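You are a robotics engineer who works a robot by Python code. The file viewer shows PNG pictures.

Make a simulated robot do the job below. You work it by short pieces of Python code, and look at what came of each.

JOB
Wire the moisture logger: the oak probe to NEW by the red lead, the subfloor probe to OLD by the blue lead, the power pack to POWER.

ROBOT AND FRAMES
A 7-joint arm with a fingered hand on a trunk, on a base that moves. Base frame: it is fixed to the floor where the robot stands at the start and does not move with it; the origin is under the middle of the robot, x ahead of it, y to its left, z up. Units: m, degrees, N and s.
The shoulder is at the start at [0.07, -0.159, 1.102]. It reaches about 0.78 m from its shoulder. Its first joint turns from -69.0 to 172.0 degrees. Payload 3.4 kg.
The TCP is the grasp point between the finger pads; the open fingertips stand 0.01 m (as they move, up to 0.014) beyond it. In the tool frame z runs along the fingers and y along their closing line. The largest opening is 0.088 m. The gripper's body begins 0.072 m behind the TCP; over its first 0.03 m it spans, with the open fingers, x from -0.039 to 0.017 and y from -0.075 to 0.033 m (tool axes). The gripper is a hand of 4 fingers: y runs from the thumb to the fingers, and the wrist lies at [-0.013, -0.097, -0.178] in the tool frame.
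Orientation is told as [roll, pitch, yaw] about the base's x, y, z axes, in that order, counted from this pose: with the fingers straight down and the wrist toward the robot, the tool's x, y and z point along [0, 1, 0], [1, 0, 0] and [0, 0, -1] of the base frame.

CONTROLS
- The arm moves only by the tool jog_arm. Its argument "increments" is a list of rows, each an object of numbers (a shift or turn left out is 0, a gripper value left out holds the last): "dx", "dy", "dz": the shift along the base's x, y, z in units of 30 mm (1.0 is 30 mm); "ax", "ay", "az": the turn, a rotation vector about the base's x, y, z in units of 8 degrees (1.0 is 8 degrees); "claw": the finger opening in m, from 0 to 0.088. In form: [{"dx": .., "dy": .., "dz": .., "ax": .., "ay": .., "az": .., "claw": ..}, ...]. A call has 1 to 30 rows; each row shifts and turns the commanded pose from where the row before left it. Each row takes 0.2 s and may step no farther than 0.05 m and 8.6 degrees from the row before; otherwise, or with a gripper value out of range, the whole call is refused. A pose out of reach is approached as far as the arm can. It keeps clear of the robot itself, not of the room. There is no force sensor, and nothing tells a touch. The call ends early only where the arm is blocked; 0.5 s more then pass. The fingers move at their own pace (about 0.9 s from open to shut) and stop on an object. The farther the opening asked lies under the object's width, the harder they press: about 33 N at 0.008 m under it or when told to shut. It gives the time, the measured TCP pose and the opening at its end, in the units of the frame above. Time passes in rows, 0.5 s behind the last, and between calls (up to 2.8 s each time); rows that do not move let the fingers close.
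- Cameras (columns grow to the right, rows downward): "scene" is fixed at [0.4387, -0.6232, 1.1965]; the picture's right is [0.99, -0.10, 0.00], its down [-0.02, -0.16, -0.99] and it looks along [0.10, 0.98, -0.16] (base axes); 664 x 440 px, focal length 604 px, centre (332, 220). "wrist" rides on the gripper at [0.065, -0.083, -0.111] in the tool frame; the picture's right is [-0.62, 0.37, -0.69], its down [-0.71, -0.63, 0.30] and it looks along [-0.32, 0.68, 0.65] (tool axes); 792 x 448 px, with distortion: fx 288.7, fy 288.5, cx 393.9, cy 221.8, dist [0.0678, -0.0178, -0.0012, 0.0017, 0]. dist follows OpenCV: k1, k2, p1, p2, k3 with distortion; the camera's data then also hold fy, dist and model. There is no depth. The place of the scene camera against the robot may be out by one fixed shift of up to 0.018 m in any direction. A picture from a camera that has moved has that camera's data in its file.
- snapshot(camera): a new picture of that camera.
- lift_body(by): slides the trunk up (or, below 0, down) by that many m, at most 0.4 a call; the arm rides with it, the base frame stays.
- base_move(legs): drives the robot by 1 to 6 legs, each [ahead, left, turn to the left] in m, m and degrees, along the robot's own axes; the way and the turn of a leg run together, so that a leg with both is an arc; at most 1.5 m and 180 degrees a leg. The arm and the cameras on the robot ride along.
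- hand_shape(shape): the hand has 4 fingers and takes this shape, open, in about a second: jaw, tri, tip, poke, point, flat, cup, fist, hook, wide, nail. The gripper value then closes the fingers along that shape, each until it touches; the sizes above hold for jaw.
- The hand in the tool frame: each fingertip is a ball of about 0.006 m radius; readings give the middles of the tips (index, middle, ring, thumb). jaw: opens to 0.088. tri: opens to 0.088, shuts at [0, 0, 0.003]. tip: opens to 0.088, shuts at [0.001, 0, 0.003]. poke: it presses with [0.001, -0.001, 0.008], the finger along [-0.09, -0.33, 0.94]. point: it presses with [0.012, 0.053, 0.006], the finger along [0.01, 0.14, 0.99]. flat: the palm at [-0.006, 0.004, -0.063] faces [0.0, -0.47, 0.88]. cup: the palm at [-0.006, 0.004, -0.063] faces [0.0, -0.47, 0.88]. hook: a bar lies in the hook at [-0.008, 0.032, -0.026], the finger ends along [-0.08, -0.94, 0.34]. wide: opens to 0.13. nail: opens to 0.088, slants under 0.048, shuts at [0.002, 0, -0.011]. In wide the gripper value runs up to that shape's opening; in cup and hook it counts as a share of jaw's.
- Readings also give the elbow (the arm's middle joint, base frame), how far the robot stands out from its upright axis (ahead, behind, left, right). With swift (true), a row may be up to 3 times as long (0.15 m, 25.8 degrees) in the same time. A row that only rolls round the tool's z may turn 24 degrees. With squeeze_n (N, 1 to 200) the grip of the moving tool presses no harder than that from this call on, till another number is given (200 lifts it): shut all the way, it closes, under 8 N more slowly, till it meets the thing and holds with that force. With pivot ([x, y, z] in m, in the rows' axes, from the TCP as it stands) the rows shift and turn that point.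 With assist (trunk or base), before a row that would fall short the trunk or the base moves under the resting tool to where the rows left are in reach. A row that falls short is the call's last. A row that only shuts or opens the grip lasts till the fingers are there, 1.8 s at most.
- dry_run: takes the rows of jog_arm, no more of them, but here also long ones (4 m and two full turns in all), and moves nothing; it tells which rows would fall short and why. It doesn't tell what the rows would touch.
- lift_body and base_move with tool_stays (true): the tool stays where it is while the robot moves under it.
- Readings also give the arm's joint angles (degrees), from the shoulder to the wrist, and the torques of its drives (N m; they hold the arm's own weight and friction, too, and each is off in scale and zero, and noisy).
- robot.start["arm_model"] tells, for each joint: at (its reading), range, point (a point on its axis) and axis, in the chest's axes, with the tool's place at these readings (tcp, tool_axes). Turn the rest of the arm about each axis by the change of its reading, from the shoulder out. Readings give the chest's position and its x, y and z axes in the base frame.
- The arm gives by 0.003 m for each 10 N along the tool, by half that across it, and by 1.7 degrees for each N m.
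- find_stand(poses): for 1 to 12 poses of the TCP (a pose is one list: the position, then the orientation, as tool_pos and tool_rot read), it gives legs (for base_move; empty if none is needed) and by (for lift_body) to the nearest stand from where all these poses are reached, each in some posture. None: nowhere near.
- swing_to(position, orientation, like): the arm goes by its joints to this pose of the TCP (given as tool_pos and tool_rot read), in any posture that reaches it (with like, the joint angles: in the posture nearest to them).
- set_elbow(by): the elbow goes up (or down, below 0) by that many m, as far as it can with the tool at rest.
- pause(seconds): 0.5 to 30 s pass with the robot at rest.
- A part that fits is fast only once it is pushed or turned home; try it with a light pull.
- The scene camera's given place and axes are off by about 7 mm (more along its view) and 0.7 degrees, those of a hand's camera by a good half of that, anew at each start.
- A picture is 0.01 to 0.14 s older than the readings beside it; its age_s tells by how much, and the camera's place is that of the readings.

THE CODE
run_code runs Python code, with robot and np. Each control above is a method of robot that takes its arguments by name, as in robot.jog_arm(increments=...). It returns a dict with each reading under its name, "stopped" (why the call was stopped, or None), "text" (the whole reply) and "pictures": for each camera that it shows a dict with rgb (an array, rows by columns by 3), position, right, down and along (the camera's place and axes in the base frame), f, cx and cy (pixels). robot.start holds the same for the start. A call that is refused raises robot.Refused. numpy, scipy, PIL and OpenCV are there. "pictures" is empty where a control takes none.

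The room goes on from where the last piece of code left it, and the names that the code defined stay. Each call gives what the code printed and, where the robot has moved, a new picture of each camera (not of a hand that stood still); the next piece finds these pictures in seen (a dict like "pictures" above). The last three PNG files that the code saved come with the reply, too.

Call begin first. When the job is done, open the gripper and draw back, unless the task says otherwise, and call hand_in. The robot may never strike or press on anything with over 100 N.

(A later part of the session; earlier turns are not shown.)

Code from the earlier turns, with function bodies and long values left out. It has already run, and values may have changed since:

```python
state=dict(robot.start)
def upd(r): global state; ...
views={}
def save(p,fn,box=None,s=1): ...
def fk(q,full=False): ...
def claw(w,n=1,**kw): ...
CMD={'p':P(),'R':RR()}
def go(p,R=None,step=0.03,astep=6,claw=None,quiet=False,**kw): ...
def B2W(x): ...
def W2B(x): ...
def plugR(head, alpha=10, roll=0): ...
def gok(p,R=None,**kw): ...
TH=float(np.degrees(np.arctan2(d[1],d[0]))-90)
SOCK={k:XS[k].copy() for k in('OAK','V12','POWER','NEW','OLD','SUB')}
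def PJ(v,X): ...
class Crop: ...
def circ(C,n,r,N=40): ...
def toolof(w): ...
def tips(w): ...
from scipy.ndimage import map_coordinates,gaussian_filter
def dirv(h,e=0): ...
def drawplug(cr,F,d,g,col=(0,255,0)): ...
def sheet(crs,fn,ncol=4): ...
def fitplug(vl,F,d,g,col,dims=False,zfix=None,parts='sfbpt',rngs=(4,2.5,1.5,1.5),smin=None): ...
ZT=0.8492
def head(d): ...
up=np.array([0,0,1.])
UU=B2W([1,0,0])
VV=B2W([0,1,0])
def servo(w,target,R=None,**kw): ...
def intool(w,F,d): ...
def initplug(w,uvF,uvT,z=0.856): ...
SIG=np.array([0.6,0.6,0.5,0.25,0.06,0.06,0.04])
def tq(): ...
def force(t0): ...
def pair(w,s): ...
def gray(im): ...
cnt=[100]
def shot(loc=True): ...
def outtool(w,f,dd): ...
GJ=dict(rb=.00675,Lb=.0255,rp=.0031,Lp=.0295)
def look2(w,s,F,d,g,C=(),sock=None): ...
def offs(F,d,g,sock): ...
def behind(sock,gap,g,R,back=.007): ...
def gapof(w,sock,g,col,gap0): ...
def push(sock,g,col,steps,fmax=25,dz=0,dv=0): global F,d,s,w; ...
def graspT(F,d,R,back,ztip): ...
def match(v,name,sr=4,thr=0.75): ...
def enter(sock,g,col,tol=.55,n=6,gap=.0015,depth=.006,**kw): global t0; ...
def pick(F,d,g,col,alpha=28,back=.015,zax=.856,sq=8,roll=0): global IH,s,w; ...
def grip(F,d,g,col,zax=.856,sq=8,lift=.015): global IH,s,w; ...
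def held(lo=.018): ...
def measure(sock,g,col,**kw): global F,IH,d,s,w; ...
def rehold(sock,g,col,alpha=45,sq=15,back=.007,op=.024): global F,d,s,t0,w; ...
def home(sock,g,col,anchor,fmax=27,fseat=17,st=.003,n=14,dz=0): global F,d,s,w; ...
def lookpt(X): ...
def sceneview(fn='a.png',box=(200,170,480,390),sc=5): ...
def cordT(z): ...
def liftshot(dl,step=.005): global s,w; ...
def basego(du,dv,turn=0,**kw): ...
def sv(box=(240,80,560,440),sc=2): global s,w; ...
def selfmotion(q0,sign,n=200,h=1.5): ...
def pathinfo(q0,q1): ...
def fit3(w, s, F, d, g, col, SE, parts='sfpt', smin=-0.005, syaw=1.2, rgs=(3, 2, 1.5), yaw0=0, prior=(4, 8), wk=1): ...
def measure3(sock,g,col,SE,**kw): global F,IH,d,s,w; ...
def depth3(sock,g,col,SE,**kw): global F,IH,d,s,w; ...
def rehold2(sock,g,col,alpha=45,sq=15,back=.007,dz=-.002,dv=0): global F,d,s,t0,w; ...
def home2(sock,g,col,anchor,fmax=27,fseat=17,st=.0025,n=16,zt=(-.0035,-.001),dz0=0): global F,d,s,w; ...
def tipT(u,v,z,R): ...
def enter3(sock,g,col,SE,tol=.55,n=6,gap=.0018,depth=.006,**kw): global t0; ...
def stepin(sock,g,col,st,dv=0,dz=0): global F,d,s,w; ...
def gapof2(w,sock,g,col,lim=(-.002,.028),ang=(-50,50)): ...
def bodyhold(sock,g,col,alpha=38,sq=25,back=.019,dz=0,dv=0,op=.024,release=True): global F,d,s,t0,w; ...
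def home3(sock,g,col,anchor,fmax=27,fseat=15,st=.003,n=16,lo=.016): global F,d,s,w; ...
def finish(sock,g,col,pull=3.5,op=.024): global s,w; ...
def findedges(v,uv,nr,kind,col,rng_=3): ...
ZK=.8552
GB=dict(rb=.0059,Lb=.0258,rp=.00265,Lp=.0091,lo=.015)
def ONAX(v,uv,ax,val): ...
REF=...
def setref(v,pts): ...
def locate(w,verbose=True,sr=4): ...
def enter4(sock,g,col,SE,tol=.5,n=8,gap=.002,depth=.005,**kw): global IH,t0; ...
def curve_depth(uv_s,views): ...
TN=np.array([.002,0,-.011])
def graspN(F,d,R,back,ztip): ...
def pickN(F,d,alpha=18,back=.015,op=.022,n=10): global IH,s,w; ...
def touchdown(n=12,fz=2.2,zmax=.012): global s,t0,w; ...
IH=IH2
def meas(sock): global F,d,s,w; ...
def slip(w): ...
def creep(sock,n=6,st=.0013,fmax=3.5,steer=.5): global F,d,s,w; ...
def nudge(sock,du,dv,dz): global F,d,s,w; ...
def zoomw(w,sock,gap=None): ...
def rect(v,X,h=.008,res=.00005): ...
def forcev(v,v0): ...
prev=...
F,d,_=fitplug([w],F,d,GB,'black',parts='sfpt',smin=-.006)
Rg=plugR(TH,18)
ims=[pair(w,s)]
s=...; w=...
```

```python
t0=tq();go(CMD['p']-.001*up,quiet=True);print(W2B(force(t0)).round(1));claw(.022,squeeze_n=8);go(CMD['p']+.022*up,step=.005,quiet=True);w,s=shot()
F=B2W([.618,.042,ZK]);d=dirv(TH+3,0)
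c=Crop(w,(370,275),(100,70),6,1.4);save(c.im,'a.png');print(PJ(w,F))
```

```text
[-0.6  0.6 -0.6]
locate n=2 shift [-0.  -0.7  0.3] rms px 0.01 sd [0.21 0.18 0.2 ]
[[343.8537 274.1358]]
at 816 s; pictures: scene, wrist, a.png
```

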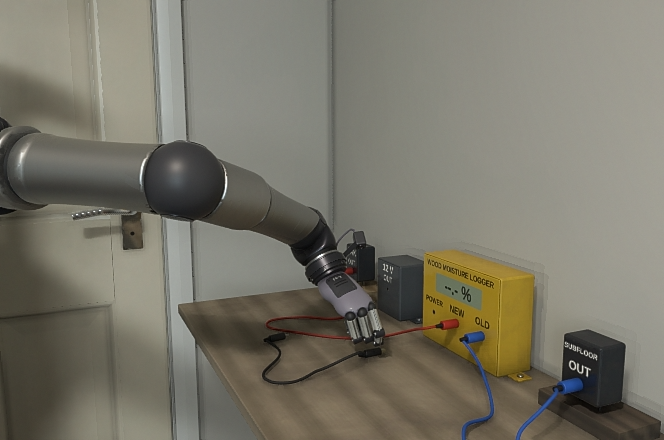

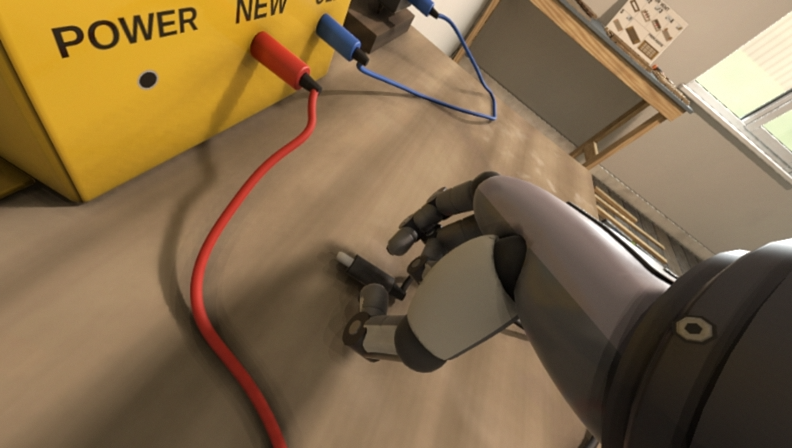

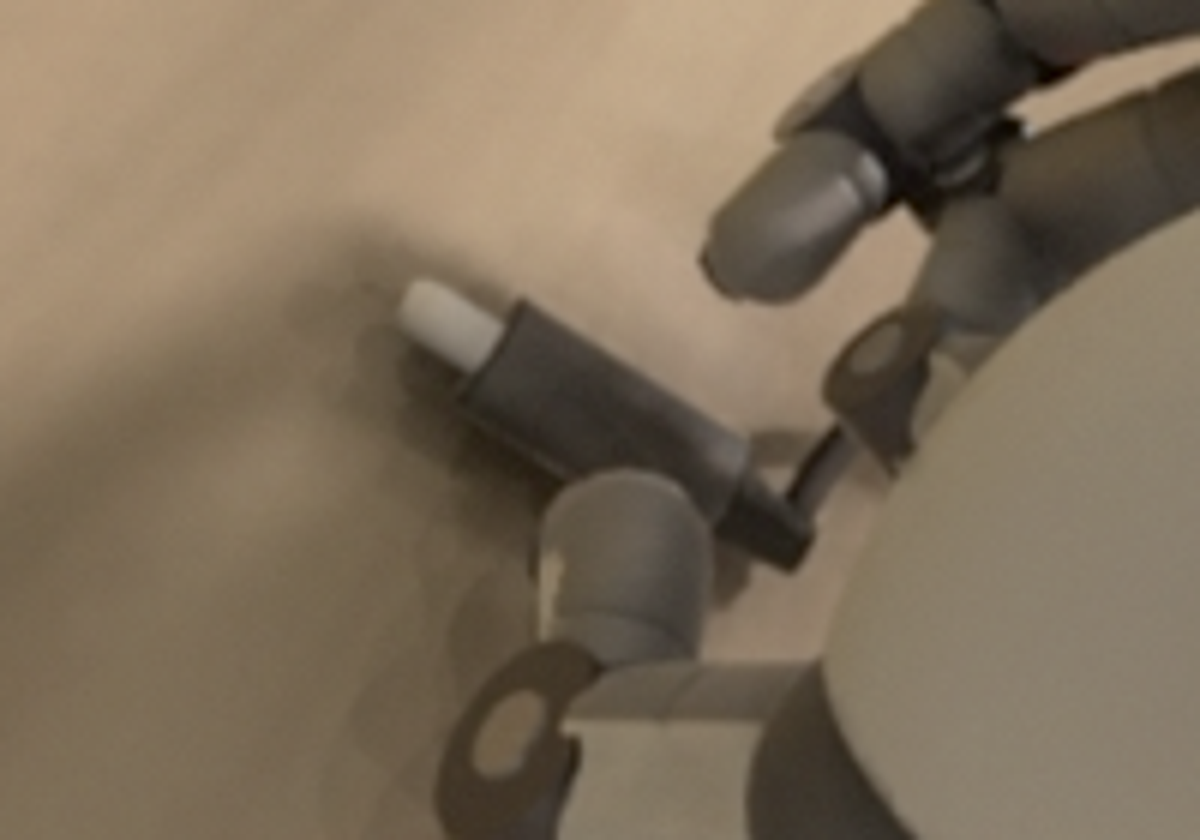

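```python
for i in (143,144,145,156,163,167,171,173,316,321,326,331,350):
    t=np.array(views['w%d'%i]['state']['fingertips']);print(i,t[0],t[3],'sep',round(t[0,1]-t[3,1],4))
F,d=initplug(w,(351.5,263),(338,255),ZK);F,d,_=fitplug([w],F,dirv(TH+2,0),GB,'black',zfix=ZK,parts='sfpt',smin=-.012)
claw(.012);Rg=plugR(head(d),18);servo(w,graspN(F,d,Rg,.032,ZT+.03),Rg,step=.006);w,s=shot();F,d,_=fitplug([w],F,d,GB,'black',zfix=ZK,parts='sfbpt');intool(w,F,d)
c=Crop(w,(355,265),(70,50),8,1.5);drawplug(c,F,d,GB)
for k in(.0258,.030,.035): c.line(circ(F-k*d,d,.003),(255,0,255),True)
save(np.hstack([c.im,Crop(s,PJ(s,F-.03*d)[0],(36,40),10,1.5).im]),'a.png')
```

```text
143 [0.0027 0.0054 0.0039] [ 0.0018 -0.0081  0.0021] sep 0.0135
144 [0.0033 0.0012 0.0026] [-0.0026 -0.0039  0.0014] sep 0.0051
145 [0.0033 0.0012 0.0026] [-0.0039 -0.0034  0.0023] sep 0.0046
156 [0.0012 0.0096 0.0048] [ 0.0004 -0.0123  0.0031] sep 0.0219
163 [0.0025 0.0047 0.0038] [-0.0011 -0.0091  0.0027] sep 0.0138
167 [0.0016 0.0038 0.0038] [-0.0038 -0.0093  0.003 ] sep 0.0131
171 [0.0017 0.0026 0.003 ] [-0.0058 -0.0102  0.0033] sep 0.0128
173 [0.0023 0.0013 0.0027] [-0.0058 -0.0102  0.0033] sep 0.0115
316 [0.0006 0.0101 0.0031] [ 0.0001 -0.0134  0.0018] sep 0.0235
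321 [0.0012 0.0084 0.003 ] [ 0.0002 -0.0113  0.0018] sep 0.0197
326 [0.0012 0.0084 0.003 ] [-0.0005 -0.0106  0.0036] sep 0.019
331 [0.0012 0.0084 0.003 ] [-0.0019 -0.0103  0.0009] sep 0.0187
350 [0.0011 0.0105 0.0025] [ 0.0011 -0.01    0.0029] sep 0.0205
plug F [0.6176 0.0338 0.8552] head(bench) 2.7 elev -0.0 dims  med res 0.35
  read-cmd mm [ 0.6  0.1 -3.2] deg [-0.1 -0.2 -0.1] | fk-cmd [-0.   1.7 -0.9] [-0.  -0.3 -0.1] grip 0.0121
locate n=1 shift [ 0.1 -0.5  0.5] rms px 0.01 sd [0.42 0.29 0.35]
plug F [0.6186 0.0339 0.8552] head(bench) 2.0 elev 0.0 dims  med res 0.38
in tool: F [25.7  0.5 21.2] yaw 0.7 alpha 18.3
at 819 s; pictures: scene, wrist, a.png
```

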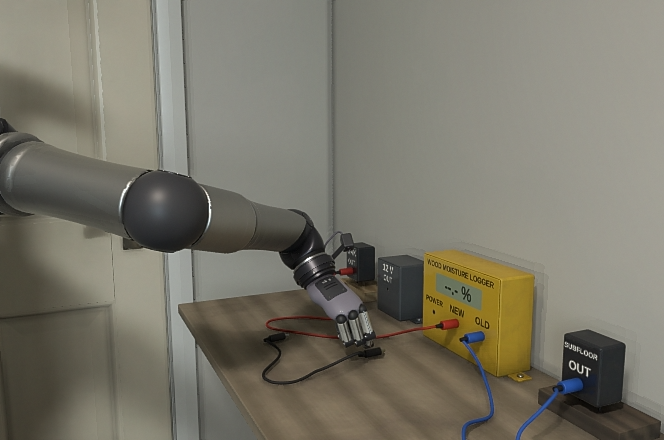

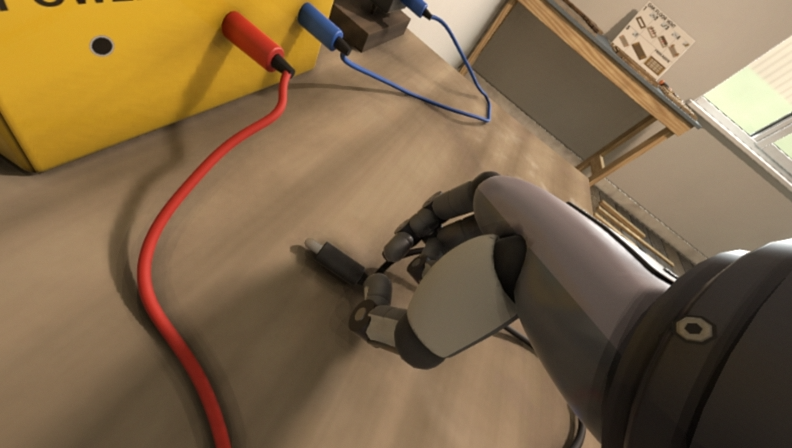

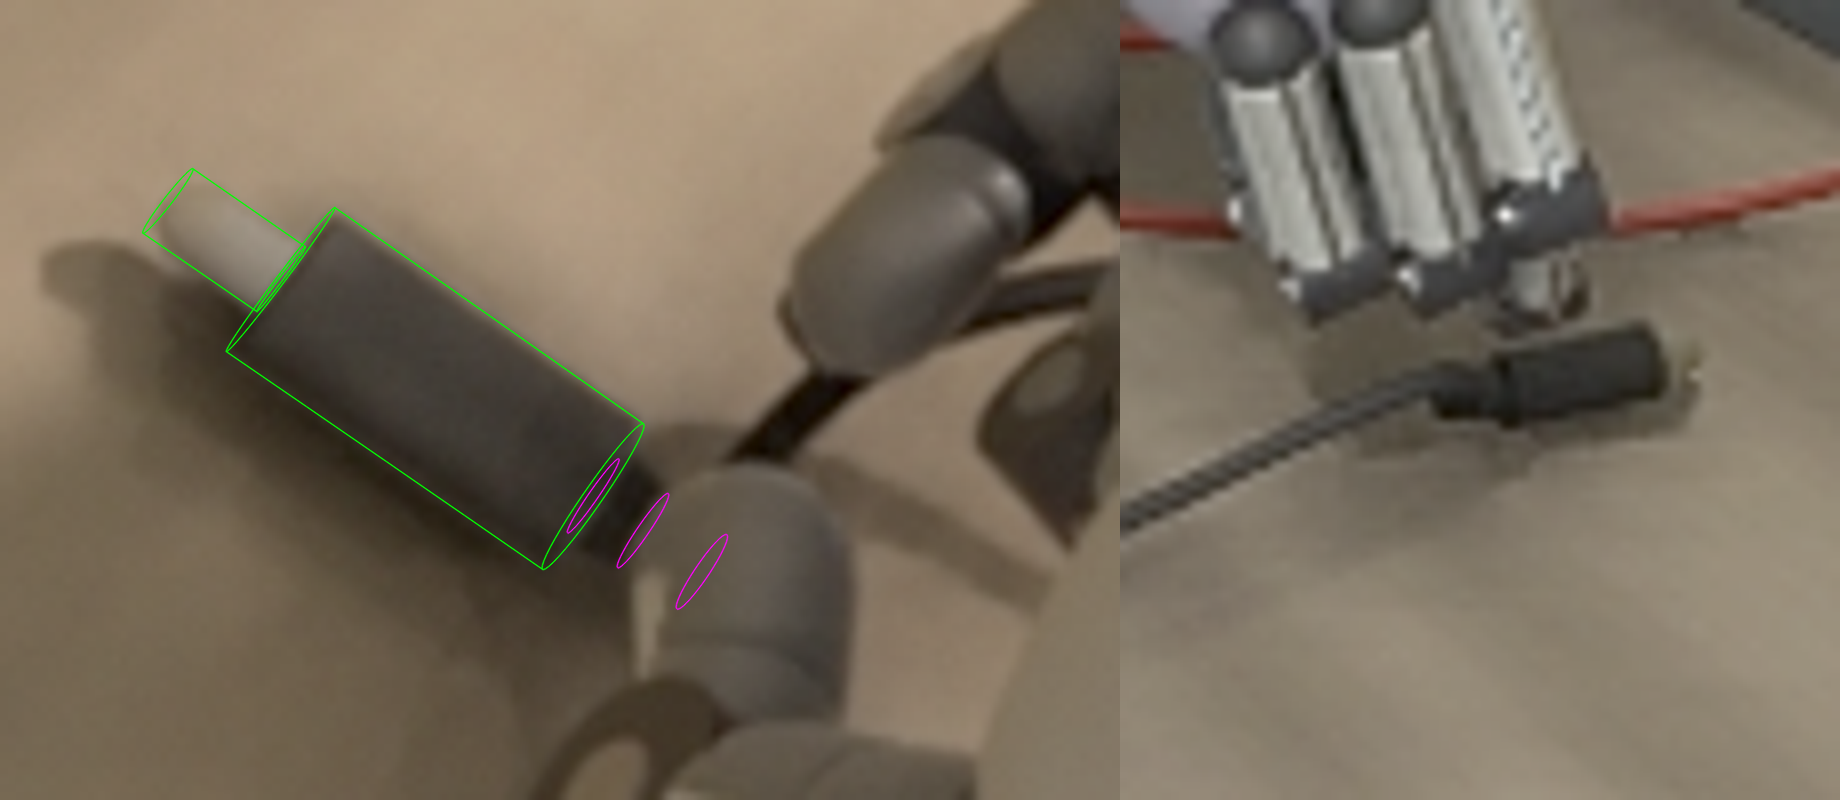

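```python
def pickN(F,d,alpha=18,back=.018,op=.022,roll=-3):
    global w,s,IH
    claw(op);Rg=plugR(head(d),alpha,roll);w,s=shot()
    servo(w,graspN(F,d,Rg,back,ZT+.026),Rg,step=.01);w,s=shot()
    F,d,_=fitplug([w],F,d,GB,'black',zfix=ZK,parts='sfpt',smin=-.008);intool(w,F,d);Rg=plugR(head(d),alpha,roll)
    servo(w,graspN(F,d,Rg,back,ZT+.016),Rg,step=.004);w,s=shot()
    F,d,_=fitplug([w],F,d,GB,'black',zfix=ZK,parts='sfpt',smin=-.008);intool(w,F,d)
    e=toolof(w)[0]-graspN(F,d,Rg,back,ZT+.016);e[2]=0;print('off',W2B(e)*1e3);go(CMD['p']-.8*e,quiet=True)
    touchdown(fz=3.2)
    F,d,_=fitplug([w],F,d,GB,'black',zfix=ZK,parts='sfpt',smin=-.008);intool(w,F,d);t=tips(w)[[0,3]];print('tips z',t[:,2]-ZT,'back',(F-t)@d)
    return F,d
F,d=pickN(F,d);look2(w,s,F,d,GB)
```

```text
locate n=1 shift [ 0.1 -0.4  0.5] rms px 0.01 sd [0.42 0.29 0.35]
  read-cmd mm [ 0.6  2.9 -0.5] deg [ 0.4  0.  -0. ] | fk-cmd [ 0.5  3.7 -0.3] [ 0.5  0.  -0. ] grip 0.0215
locate n=1 shift [-0.3 -0.3 -0.1] rms px 0.0 sd [0.38 0.32 0.36]
plug F [0.6177 0.0339 0.8552] head(bench) 1.5 elev -0.0 dims  med res 0.25
in tool: F [11.4  0.5 14.2] yaw 0.5 alpha 18.0
  read-cmd mm [ 0.7 -1.2 -3.3] deg [ 0.3 -0.1 -0.1] | fk-cmd [ 0.7  1.5 -1.5] [ 0.3 -0.2 -0. ] grip 0.0215
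locate n=1 shift [0.3 0.1 0.3] rms px 0.0 sd [0.41 0.33 0.32]
plug F [0.6178 0.0339 0.8552] head(bench) 2.1 elev 0.0 dims  med res 0.43
in tool: F [16.6 -2.5  2.8] yaw -0.6 alpha 18.1
off [-0.1358 -1.9223  0.    ]
  tip z 12.8 cmd 0.8525 F [ 0.1 -0.   0. ] [0.0021, 0.0167, -0.0101] [0.0016, -0.0171, -0.012]
  tip z 11.1 cmd 0.8515 F [ 0.2 -0.2 -0.2] [0.0021, 0.0167, -0.0101] [0.0016, -0.0171, -0.012]
  tip z 11.4 cmd 0.8505 F [ 0.2 -0.2 -0.7] [0.0021, 0.0167, -0.0101] [0.0016, -0.0171, -0.012]
  tip z 9.3 cmd 0.8495 F [ 0.9 -0.9 -1.6] [0.0021, 0.0167, -0.0101] [0.0016, -0.0171, -0.012]
  tip z 9.0 cmd 0.8485 F [-0.2 -0.5  1.9] [0.0021, 0.0167, -0.0101] [0.0016, -0.0171, -0.012]
  tip z 9.8 cmd 0.8475 F [-0.8 -0.2  2.2] [0.0021, 0.0167, -0.0101] [0.0016, -0.0171, -0.012]
  tip z 9.6 cmd 0.8465 F [-1.3 -0.3  5.3] [0.0021, 0.0167, -0.0101] [0.0007, -0.0162, -0.0115]
locate: no features
plug F [0.6161 0.0327 0.8552] head(bench) -12.6 elev 0.0 dims  med res 0.22
in tool: F [16.3  2.8 -2.8] yaw 14.2 alpha 19.1
tips z [0.0092 0.0084] back [0.0119 0.0217]
at 827 s; pictures: scene, wrist, a.png
```

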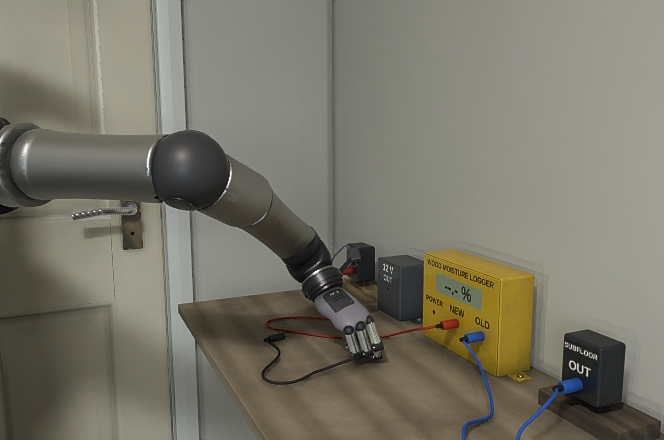

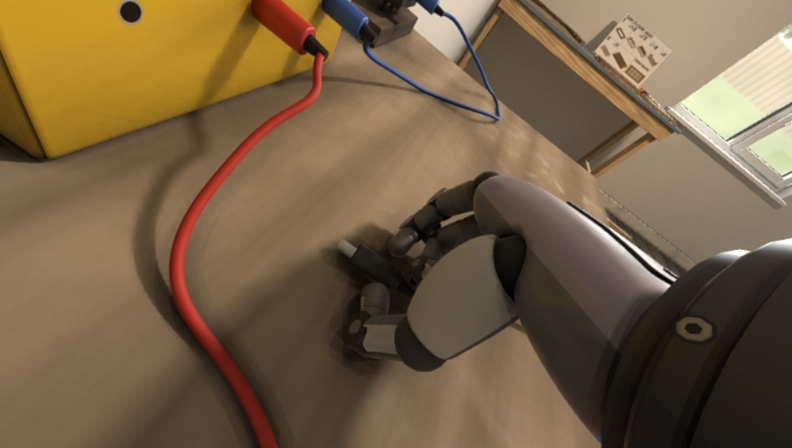

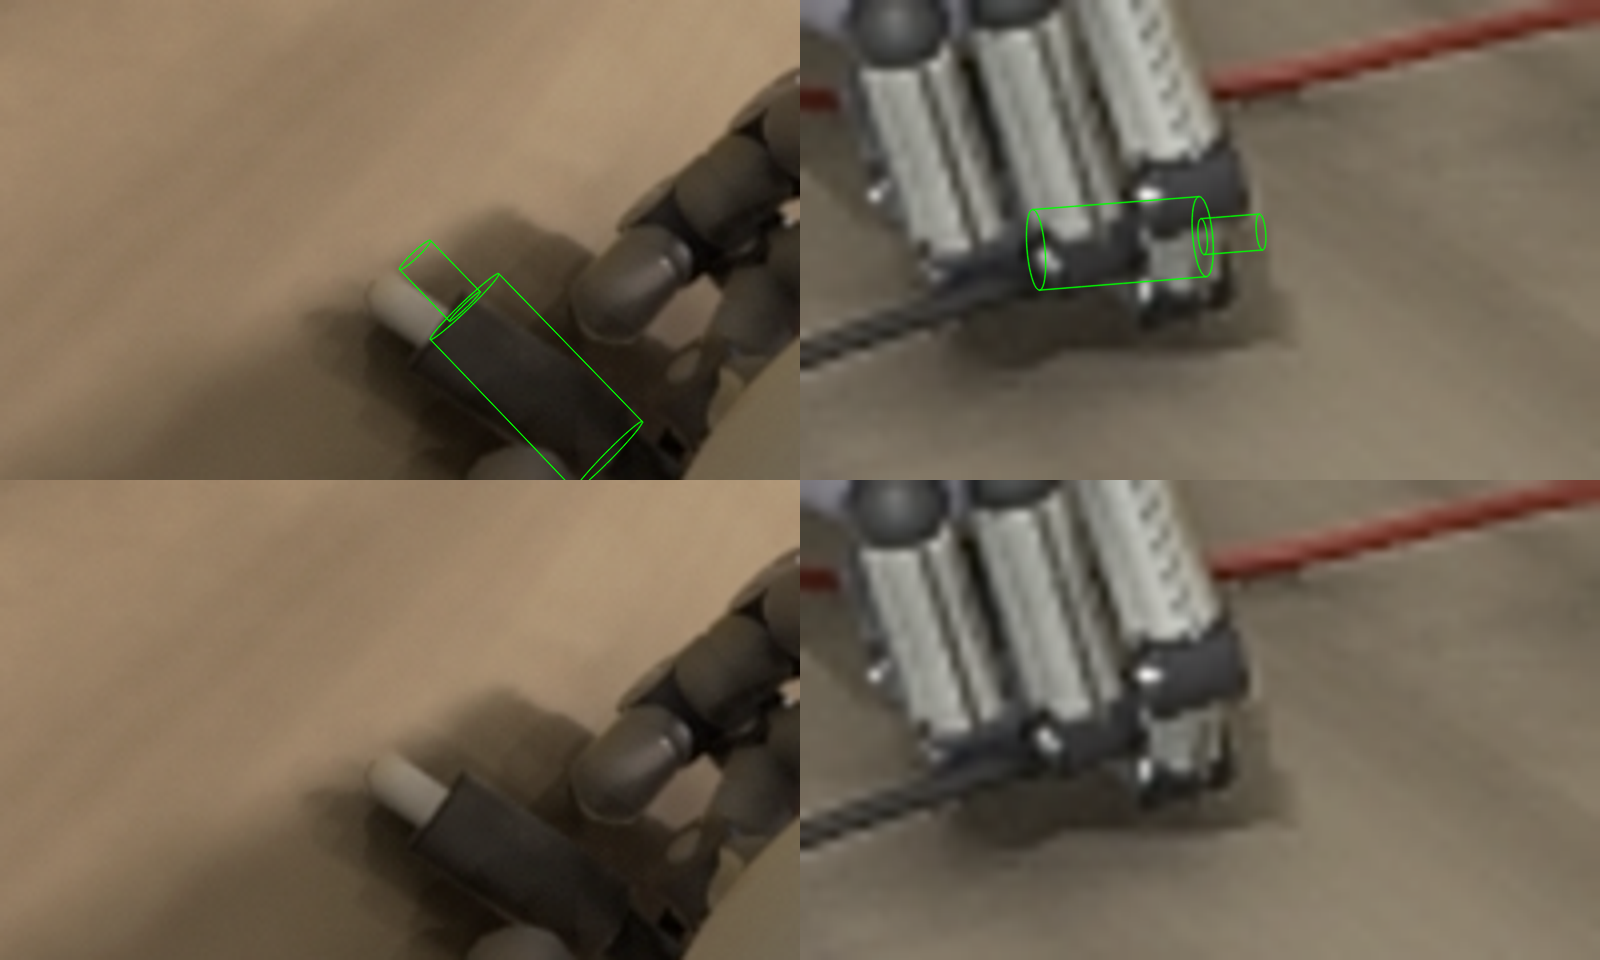

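```python
F,d=initplug(w,(352.5,254),(340,243.5),ZK);print(PJ(w,F));F,d,_=fitplug([w],F,dirv(TH+2,0),GB,'black',zfix=ZK,parts='sfpt',smin=-.008,rngs=(5,3,2,1.5));f_,dd=intool(w,F,d);t=tips(w)[[0,3]];print('tips z',t[:,2]-ZT,'back',(F-t)@d)
c=Crop(w,(375,290),(80,75),6,2.0);drawplug(c,F,d,GB);save(np.hstack([c.im,Crop(s,PJ(s,F-.02*d)[0],(36,40),11,1.8).im[:c.im.shape[0]]]) if False else c.im,'a.png')
```

```text
[[352.5 254. ]]
plug F [0.6172 0.0382 0.8552] head(bench) 2.5 elev -0.0 dims  med res 0.22
in tool: F [17.7 -2.6 -2.6] yaw -0.9 alpha 18.3
tips z [0.0092 0.0084] back [0.0174 0.0187]
at 827 s; pictures: a.png
```

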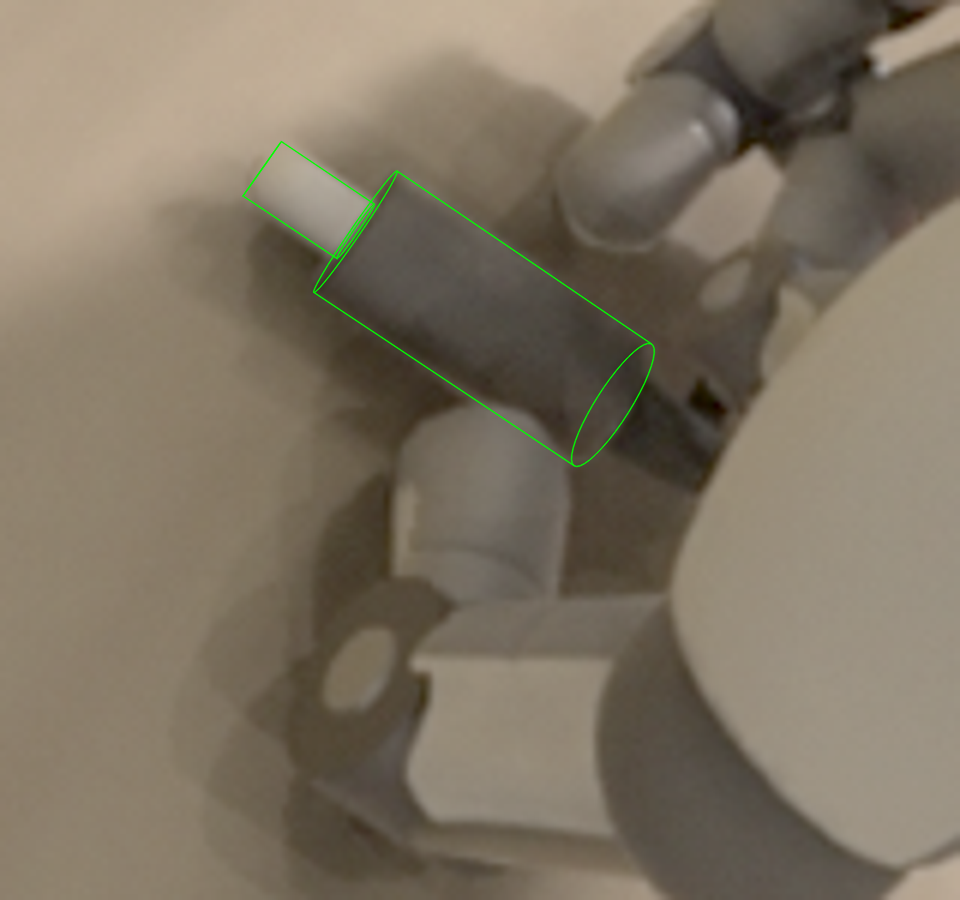

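```python
go(CMD['p']+.007*up,step=.003,quiet=True);w,s=shot();F,d,_=fitplug([w],F,d,GB,'black',zfix=ZK,parts='sfpt',smin=-.008)
Rg=plugR(head(d),17,1);servo(w,graspN(F,d,Rg,.0185,ZT+.015),Rg,step=.002,astep=2);w,s=shot();F,d,_=fitplug([w],F,d,GB,'black',zfix=ZK,parts='sfpt',smin=-.008);intool(w,F,d)
touchdown(fz=3.2);F,d,_=fitplug([w],F,d,GB,'black',zfix=ZK,parts='sfpt',smin=-.008,rngs=(6,4,2,1.5));intool(w,F,d);t=tips(w)[[0,3]];print('tips z',t[:,2]-ZT,'back',(F-t)@d);look2(w,s,F,d,GB)
```

```text
locate: no features
plug F [0.6146 0.0371 0.8552] head(bench) 22.9 elev 0.0 dims  med res 0.3
  read-cmd mm [ 2.  -1.  -1.4] deg [ 0.   0.1 -0. ] | fk-cmd [ 0.5  0.1 -2.6] [-0.1  0.2 -0.2] grip 0.0225
locate n=1 shift [0.2 0.1 0. ] rms px 0.02 sd [0.34 0.57 0.28]
plug F [0.6165 0.0366 0.8552] head(bench) 27.3 elev -0.0 dims  med res 0.09
in tool: F [19.1  0.6  4. ] yaw -4.6 alpha 16.5
  tip z 14.4 cmd 0.8532 F [-0.1  0.2  0.2] [0.0021, 0.0167, -0.0101] [0.0023, -0.0182, -0.0126]
  tip z 12.6 cmd 0.8522 F [ 0.3 -0.1  0.1] [0.0021, 0.0167, -0.0101] [0.0023, -0.0182, -0.0126]
  tip z 11.6 cmd 0.8512 F [ 0.5 -0.1 -0.8] [0.0021, 0.0167, -0.0101] [0.0023, -0.0182, -0.0126]
  tip z 10.4 cmd 0.8502 F [ 0.3 -0.  -0.1] [0.0021, 0.0167, -0.0101] [0.0023, -0.0182, -0.0126]
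  tip z 8.6 cmd 0.8492 F [-0.3  0.3  0.8] [0.0021, 0.0167, -0.0101] [0.0023, -0.0182, -0.0126]
  tip z 8.0 cmd 0.8482 F [-0.  -0.2  1.8] [0.0021, 0.0167, -0.0101] [0.0023, -0.0182, -0.0126]
  tip z 6.7 cmd 0.8472 F [-0.4 -0.4  2.3] [0.0021, 0.0167, -0.0101] [0.0023, -0.0182, -0.0126]
  tip z 7.0 cmd 0.8462 F [1.2 0.  0.8] [0.0021, 0.0167, -0.0101] [0.0023, -0.0182, -0.0126]
  tip z 6.4 cmd 0.8452 F [0.4 0.3 4.3] [0.0021, 0.0172, -0.0109] [0.0023, -0.0182, -0.0126]
locate n=1 shift [ 0.1 -0.1  0.7] rms px 0.04 sd [0.34 0.57 0.28]
plug F [0.6172 0.037  0.8552] head(bench) 17.3 elev 0.0 dims  med res 0.18
in tool: F [21.4  1.  -3.8] yaw 5.4 alpha 16.4
tips z [0.0071 0.0092] back [0.0189 0.0225]
at 836 s; pictures: scene, wrist, a.png
```

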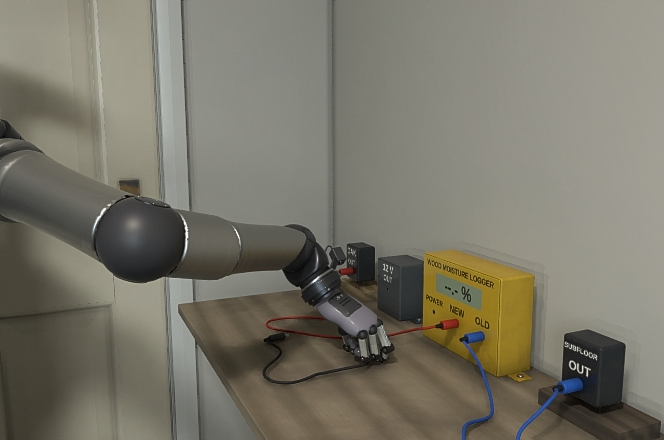

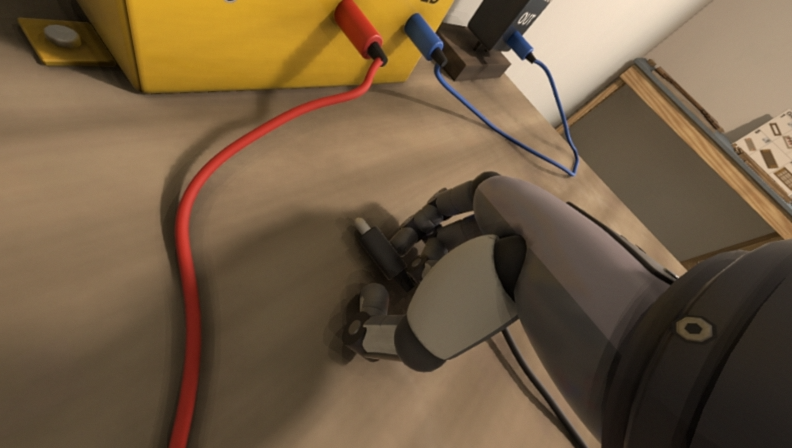

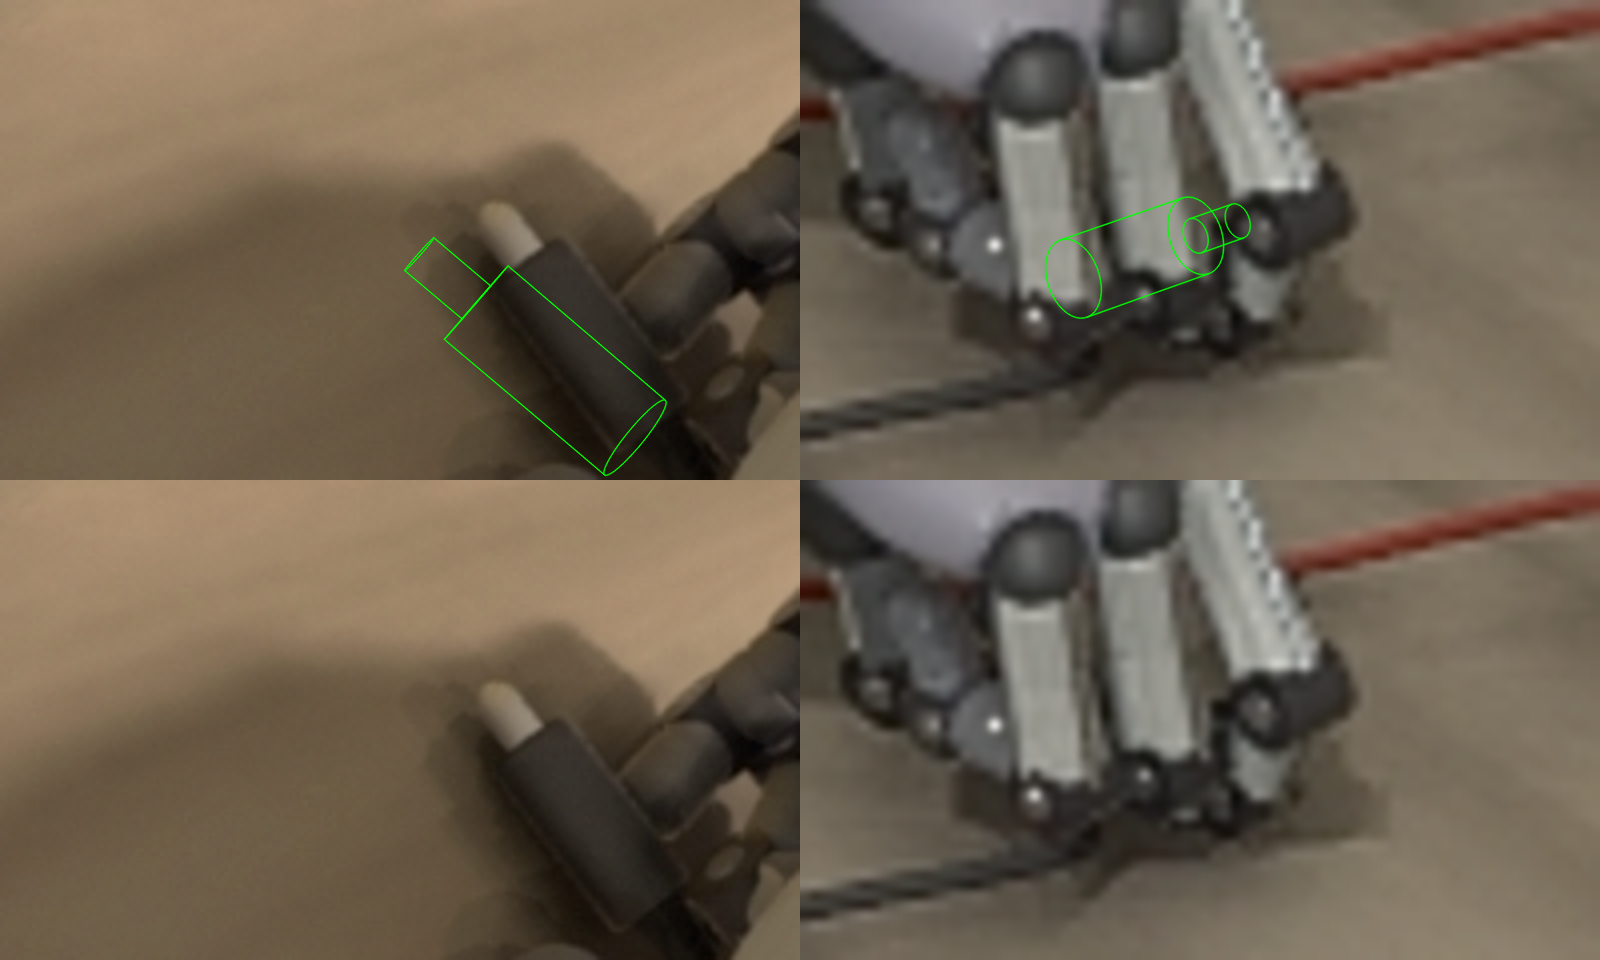

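```python
def findplug(w,F0,h0,ru=.010,rv_=.014,rh=30):
    G=gaussian_filter(np.log(w['rgb'].astype(float).mean(2)+8),.6)
    def pts(ss,tt): return np.array([[a,b] for a in ss for b in tt])*1e-3
    A=pts([2,4,6],[-1,0,1]);Bd=pts([-1.5,-4,-7,-10],[-4,0,4]);O=np.vstack([pts([-2,-5,-8],[-10,10]),pts([3,6],[-7,7]),pts([12],[-1,1])])
    allp=np.vstack([A,Bd,O]);best=[]
    du,dv=np.meshgrid(np.arange(-ru,ru+1e-9,.001),np.arange(-rv_,rv_+1e-9,.001));Fs=F0+du.reshape(-1,1)*UU+dv.reshape(-1,1)*VV;Fs[:,2]=ZK
    for h in np.arange(h0-rh,h0+rh+.1,3):
        d=dirv(h,0);n=np.cross(up,d);X=Fs[:,None]+allp[None,:,:1]*d+allp[None,:,1:]*n;q=PJ(w,X.reshape(-1,3))-.5
        val=map_coordinates(G,[q[:,1],q[:,0]],order=1,mode='nearest').reshape(len(Fs),-1);a,b,o=val[:,:len(A)],val[:,len(A):len(A)+len(Bd)],val[:,len(A)+len(Bd):]
        sc=a.mean(1)+o.mean(1)-2*b.mean(1)-a.std(1)-b.std(1);i=sc.argmax();best.append((sc[i],h,i))
    sc,h,i=max(best);print('search',round(sc,2),W2B(Fs[i]),round(h-TH,1))
    F,d,_=fitplug([w],Fs[i],dirv(h,0),GB,'black',zfix=ZK,parts='sfpt',smin=-.010,rngs=(3,2,1.5));return F,d
go(CMD['p']+.016*up,step=.004,quiet=True);w,s=shot();F,d=findplug(w,F,TH+5);intool(w,F,d);look2(w,s,F,d,GB)
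```

```text
locate n=2 shift [0.4 0.1 0.4] rms px 0.01 sd [0.26 0.13 0.21]
search 1.41 [0.6192 0.03   0.8552] -25.0
plug F [0.6192 0.0297 0.8552] head(bench) -20.8 elev -0.0 dims  med res 0.34
in tool: F [16.5  8.7  9.7] yaw 43.6 alpha 15.7
at 838 s; pictures: scene, wrist, a.png
```

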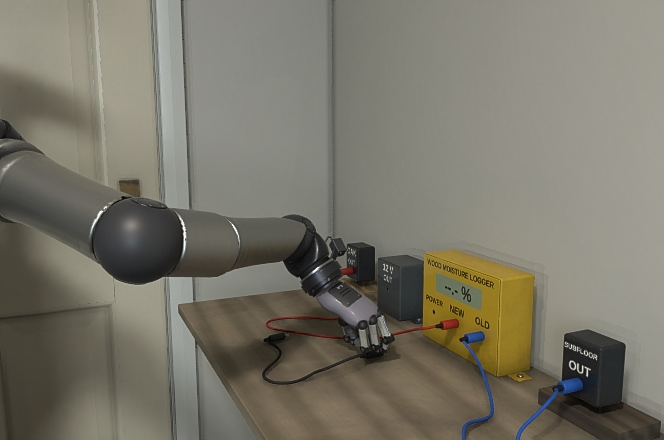

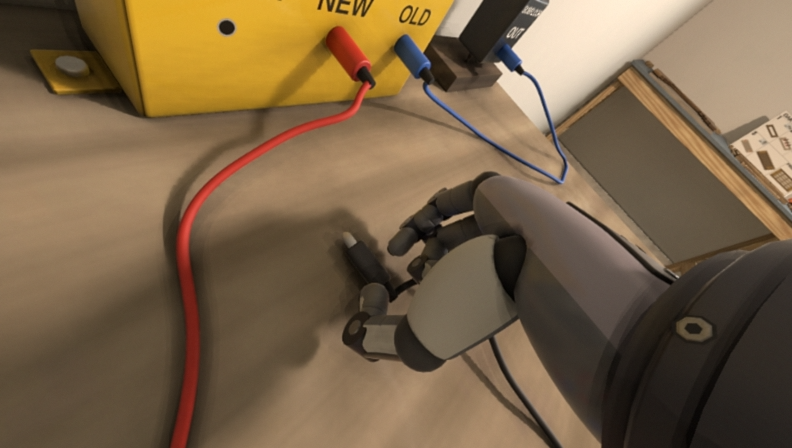

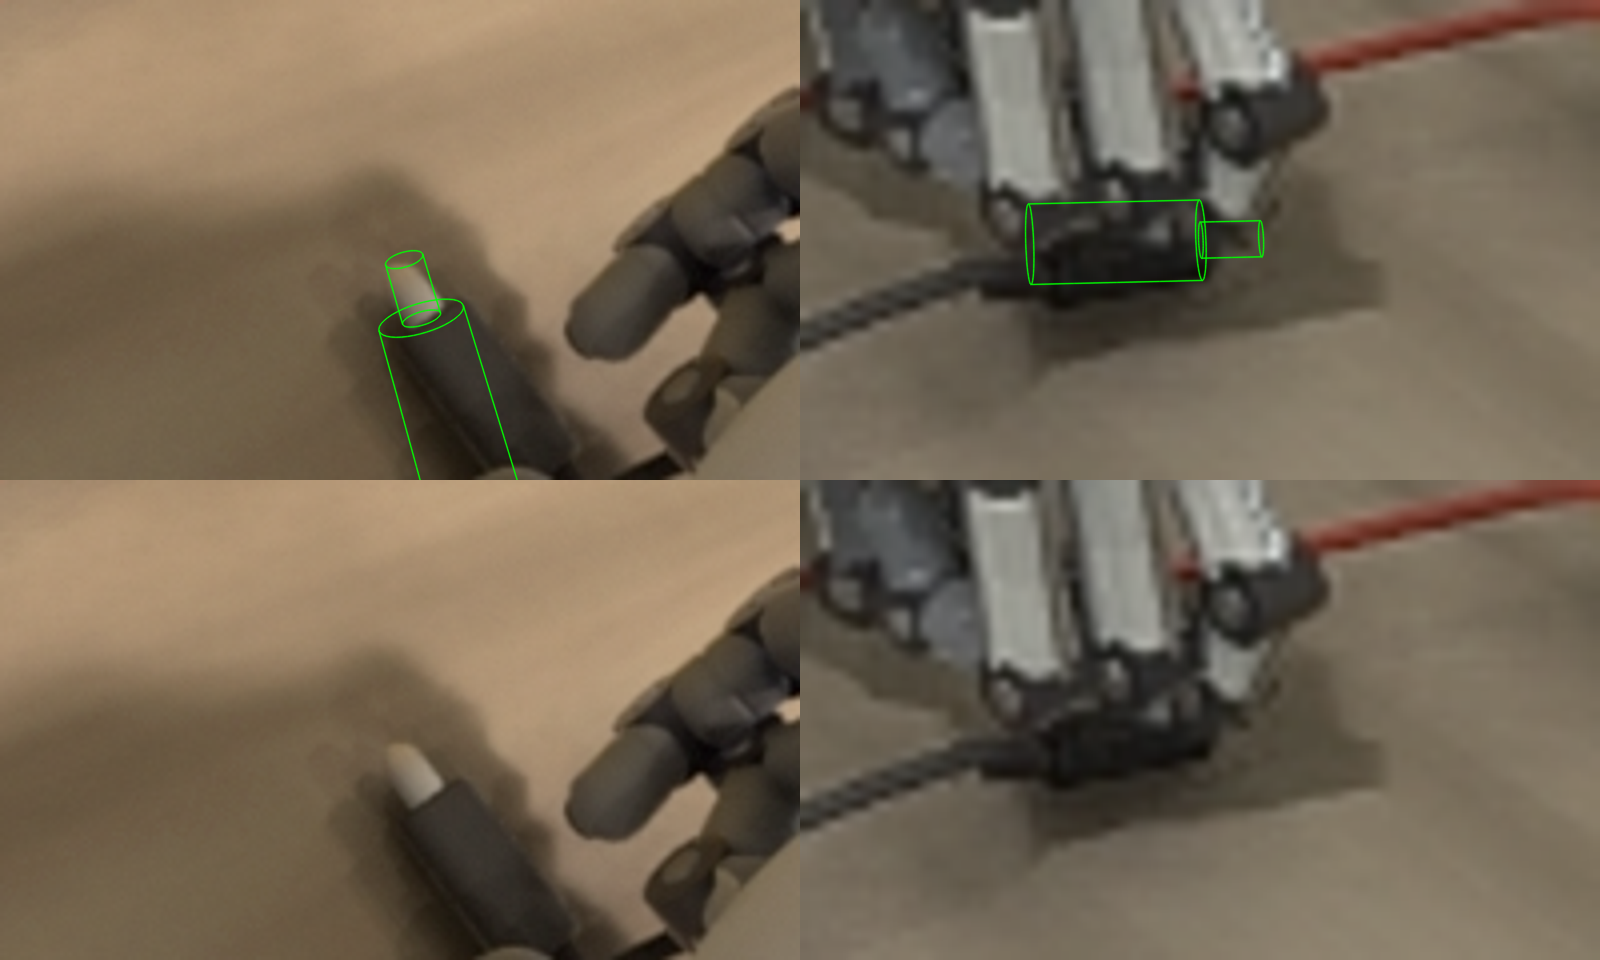

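```python
def findplug(w,F0,h0,ru=.008,rv_=.012,rh=24,quiet=False):
    im=gaussian_filter(w['rgb'].astype(float),(.6,.6,0));G=np.log(im.mean(2)+8);N=np.clip((im[...,2]+4)/(im[...,0]+4),.62,.86)
    def pts(ss,tt): return np.array([[a,b] for a in ss for b in tt])*1e-3
    A=pts([1.2,3,5],[-1.5,0,1.5]);Bd=pts([-1.2,-4,-7,-10,-13,-16],[-4.6,-2.3,0,2.3,4.6]);O=np.vstack([pts([-1,-3,-5,-7,-9],[-7.5,7.5]),pts([2,4,6],[-4.5,4.5]),pts([11],[-1,1])])
    allp=np.vstack([A,Bd,O])
    def search(F0,h0,ru,rv_,rh,st,sh):
        best=[];du,dv=np.meshgrid(np.arange(-ru,ru+1e-9,st),np.arange(-rv_,rv_+1e-9,st));Fs=F0+du.reshape(-1,1)*UU+dv.reshape(-1,1)*VV;Fs[:,2]=ZK
        for h in np.arange(h0-rh,h0+rh+.1,sh):
            d=dirv(h,0);n=np.cross(up,d);X=Fs[:,None]+allp[None,:,:1]*d+allp[None,:,1:]*n;q=PJ(w,X.reshape(-1,3))-.5
            g,nn=[map_coordinates(M,[q[:,1],q[:,0]],order=1,mode='nearest').reshape(len(Fs),-1) for M in(G,N)];i0,i1=len(A),len(A)+len(Bd)
            sc=nn[:,i0:i1].mean(1)-nn[:,i1:].mean(1)+.12*(g[:,:i0].mean(1)-g[:,i0:i1].mean(1)-g[:,i0:i1].std(1));i=sc.argmax();best.append((sc[i],h,i))
        sc,h,i=max(best);return sc,h,Fs[i]
    sc,h,Fb=search(F0,h0,ru,rv_,rh,.001,4);sc,h,Fb=search(Fb,h,.001,.001,4,.00025,1)
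    if not quiet: print('found',round(sc,2),W2B(Fb),round(h-TH,1))
    return Fb,dirv(h,0)
out=[]
for i in range(cnt[0]-7,cnt[0]+1):
    v=views['w%d'%i];F,d=findplug(v,B2W([.618,.034,ZK]),TH+3);c=Crop(v,PJ(v,F-.008*d)[0],(40,35),5,1.6);drawplug(c,F,d,GB);out.append(c)
sheet(out,'a.png',4)
```

```text
found 0.22 [0.6185 0.0332 0.8552] 3.0
found 0.21 [0.6177 0.033  0.8552] 3.0
found 0.22 [0.6175 0.033  0.8552] 7.0
found 0.24 [0.617  0.0375 0.8552] 6.0
found 0.23 [0.6168 0.0342 0.8552] 5.0
found 0.23 [0.6187 0.0238 0.8552] 5.0
found 0.24 [0.619  0.0258 0.8552] 6.0
found 0.24 [0.6185 0.0278 0.8552] 3.0
at 838 s; pictures: a.png
```

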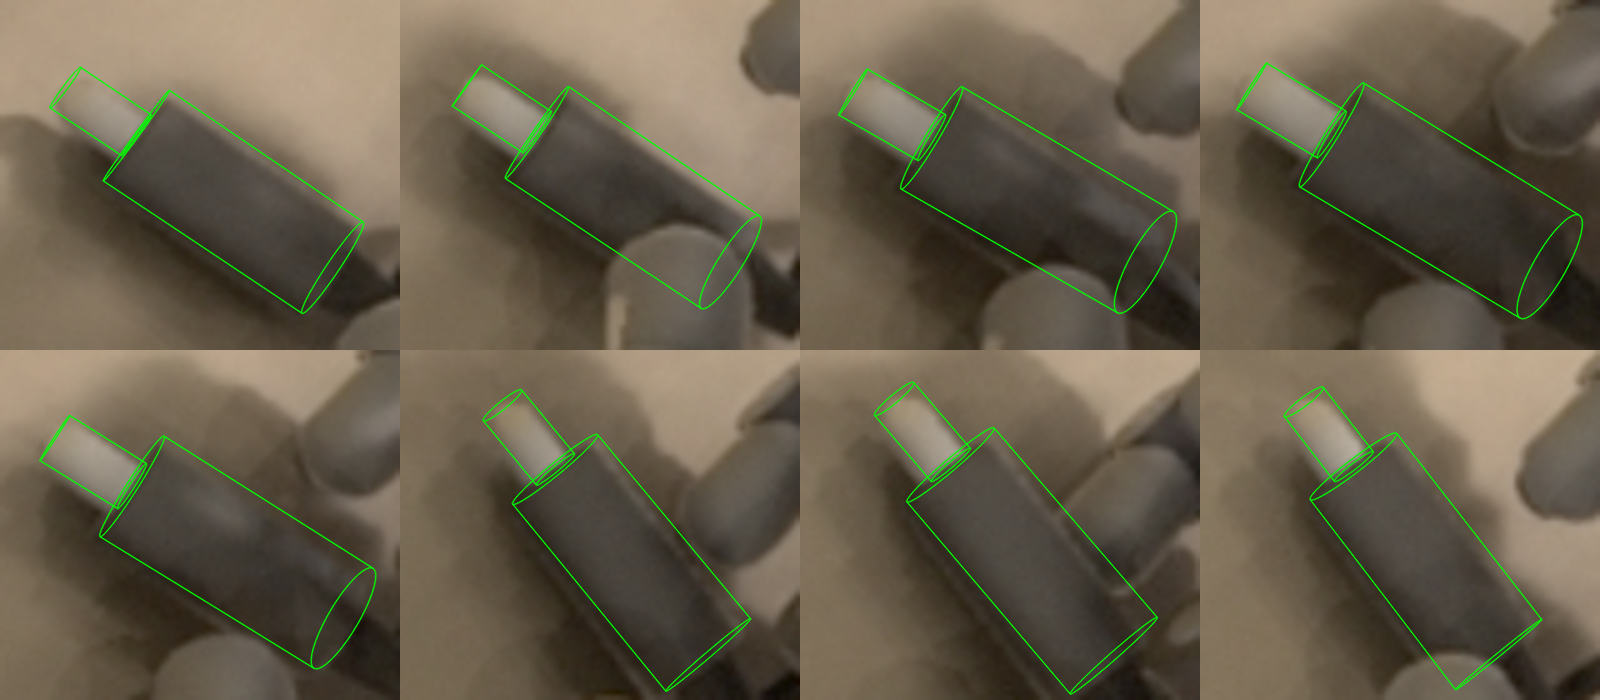

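```python
def seeplug(F,d):
    global w,s
    w,s=shot();F,d=findplug(w,F,head(d),quiet=True);F2,d2,_=fitplug([w],F+.0007*np.cross(up,d),dirv(head(d)-2,0),GB,'black',zfix=ZK,parts='sfpt',smin=-.008,rngs=(2,1.5))
    if np.linalg.norm(F2-F)<.002 and abs(head(d2)-head(d))<7: F,d=F2,d2
    else: print('edge fit rejected')
    intool(w,F,d);return F,d
def pickN(F,d,alpha=17,back=.018,op=.022,roll=0):
    claw(op);F,d=seeplug(F,d);Rg=plugR(head(d),alpha,roll)
    servo(w,graspN(F,d,Rg,back,ZT+.026),Rg,step=.008);F,d=seeplug(F,d);Rg=plugR(head(d),alpha,roll)
    servo(w,graspN(F,d,Rg,back,ZT+.016),Rg,step=.004);F,d=seeplug(F,d)
    e=toolof(w)[0]-graspN(F,d,Rg,back,ZT+.016);e[2]=0;print('off',W2B(e)*1e3);go(CMD['p']-.6*e,quiet=True)
    touchdown(fz=3.2);F,d=seeplug(F,d);t=tips(w)[[0,3]];print('tips z',t[:,2]-ZT,'back',(F-t)@d)
    return F,d
F,d=pickN(F,d);look2(w,s,F,d,GB)
```

```text
locate n=2 shift [0.3 0.1 0.5] rms px 0.01 sd [0.26 0.13 0.21]
plug F [0.6181 0.0286 0.8552] head(bench) 1.2 elev -0.0 dims  med res 0.12
in tool: F [15.2  9.3  9.5] yaw 21.5 alpha 16.2
  read-cmd mm [ 0.6  0.8 -3.7] deg [ 0.3  0.2 -0.2] | fk-cmd [ 0.3  1.3 -2.6] [ 0.1  0.1 -0.2] grip 0.0224
locate n=1 shift [0.3 0.1 0.3] rms px 0.0 sd [0.39 0.29 0.38]
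plug F [0.6178 0.0287 0.8552] head(bench) 2.2 elev -0.0 dims  med res 0.33
in tool: F [14.   0.2 12. ] yaw -1.0 alpha 17.1
  read-cmd mm [ 0.9  2.5 -3.1] deg [ 0.4 -0.1 -0.3] | fk-cmd [-0.3  2.  -2.6] [ 0.4 -0.1 -0.4] grip 0.0224
locate n=1 shift [ 0.1 -0.2  0.3] rms px 0.0 sd [0.41 0.3  0.35]
plug F [0.6177 0.0287 0.8552] head(bench) 2.2 elev -0.0 dims  med res 0.39
in tool: F [16.4  0.8  3.9] yaw -0.2 alpha 17.3
off [-0.1523  0.8042  0.    ]
  tip z 13.3 cmd 0.8543 F [0.2 0.  0.7] [0.0025, 0.0166, -0.0098] [0.0023, -0.0182, -0.0126]
  tip z 12.9 cmd 0.8533 F [-0.  -0.   0.1] [0.0025, 0.0166, -0.0098] [0.0023, -0.0182, -0.0126]
  tip z 12.6 cmd 0.8523 F [ 0.2 -0.1  0.4] [0.0025, 0.0166, -0.0098] [0.0023, -0.0182, -0.0126]
  tip z 11.5 cmd 0.8513 F [-0.   0.1  0.4] [0.0025, 0.0166, -0.0098] [0.0023, -0.0182, -0.0126]
  tip z 9.9 cmd 0.8503 F [ 1.2 -0.2 -1.8] [0.0025, 0.0166, -0.0098] [0.0023, -0.0182, -0.0126]
  tip z 9.1 cmd 0.8493 F [ 0.8 -0.2 -1.3] [0.0025, 0.0166, -0.0098] [0.0023, -0.0182, -0.0126]
  tip z 7.5 cmd 0.8483 F [-0.   0.   1.5] [0.0025, 0.0166, -0.0098] [0.0023, -0.0182, -0.0126]
  tip z 7.6 cmd 0.8473 F [ 0.3 -0.   0.6] [0.0025, 0.0166, -0.0098] [0.0023, -0.0182, -0.0126]
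  tip z 7.7 cmd 0.8463 F [-0.5  0.4  4.3] [0.0025, 0.0172, -0.0113] [0.0023, -0.0182, -0.0126]
locate: no features
locate: no features
plug F [0.6183 0.0266 0.8552] head(bench) -0.2 elev -0.0 dims  med res 0.23
in tool: F [19.1  0.5 -3.8] yaw 2.2 alpha 17.5
tips z [0.0082 0.0094] back [0.0174 0.0194]
at 846 s; pictures: scene, wrist, a.png
```

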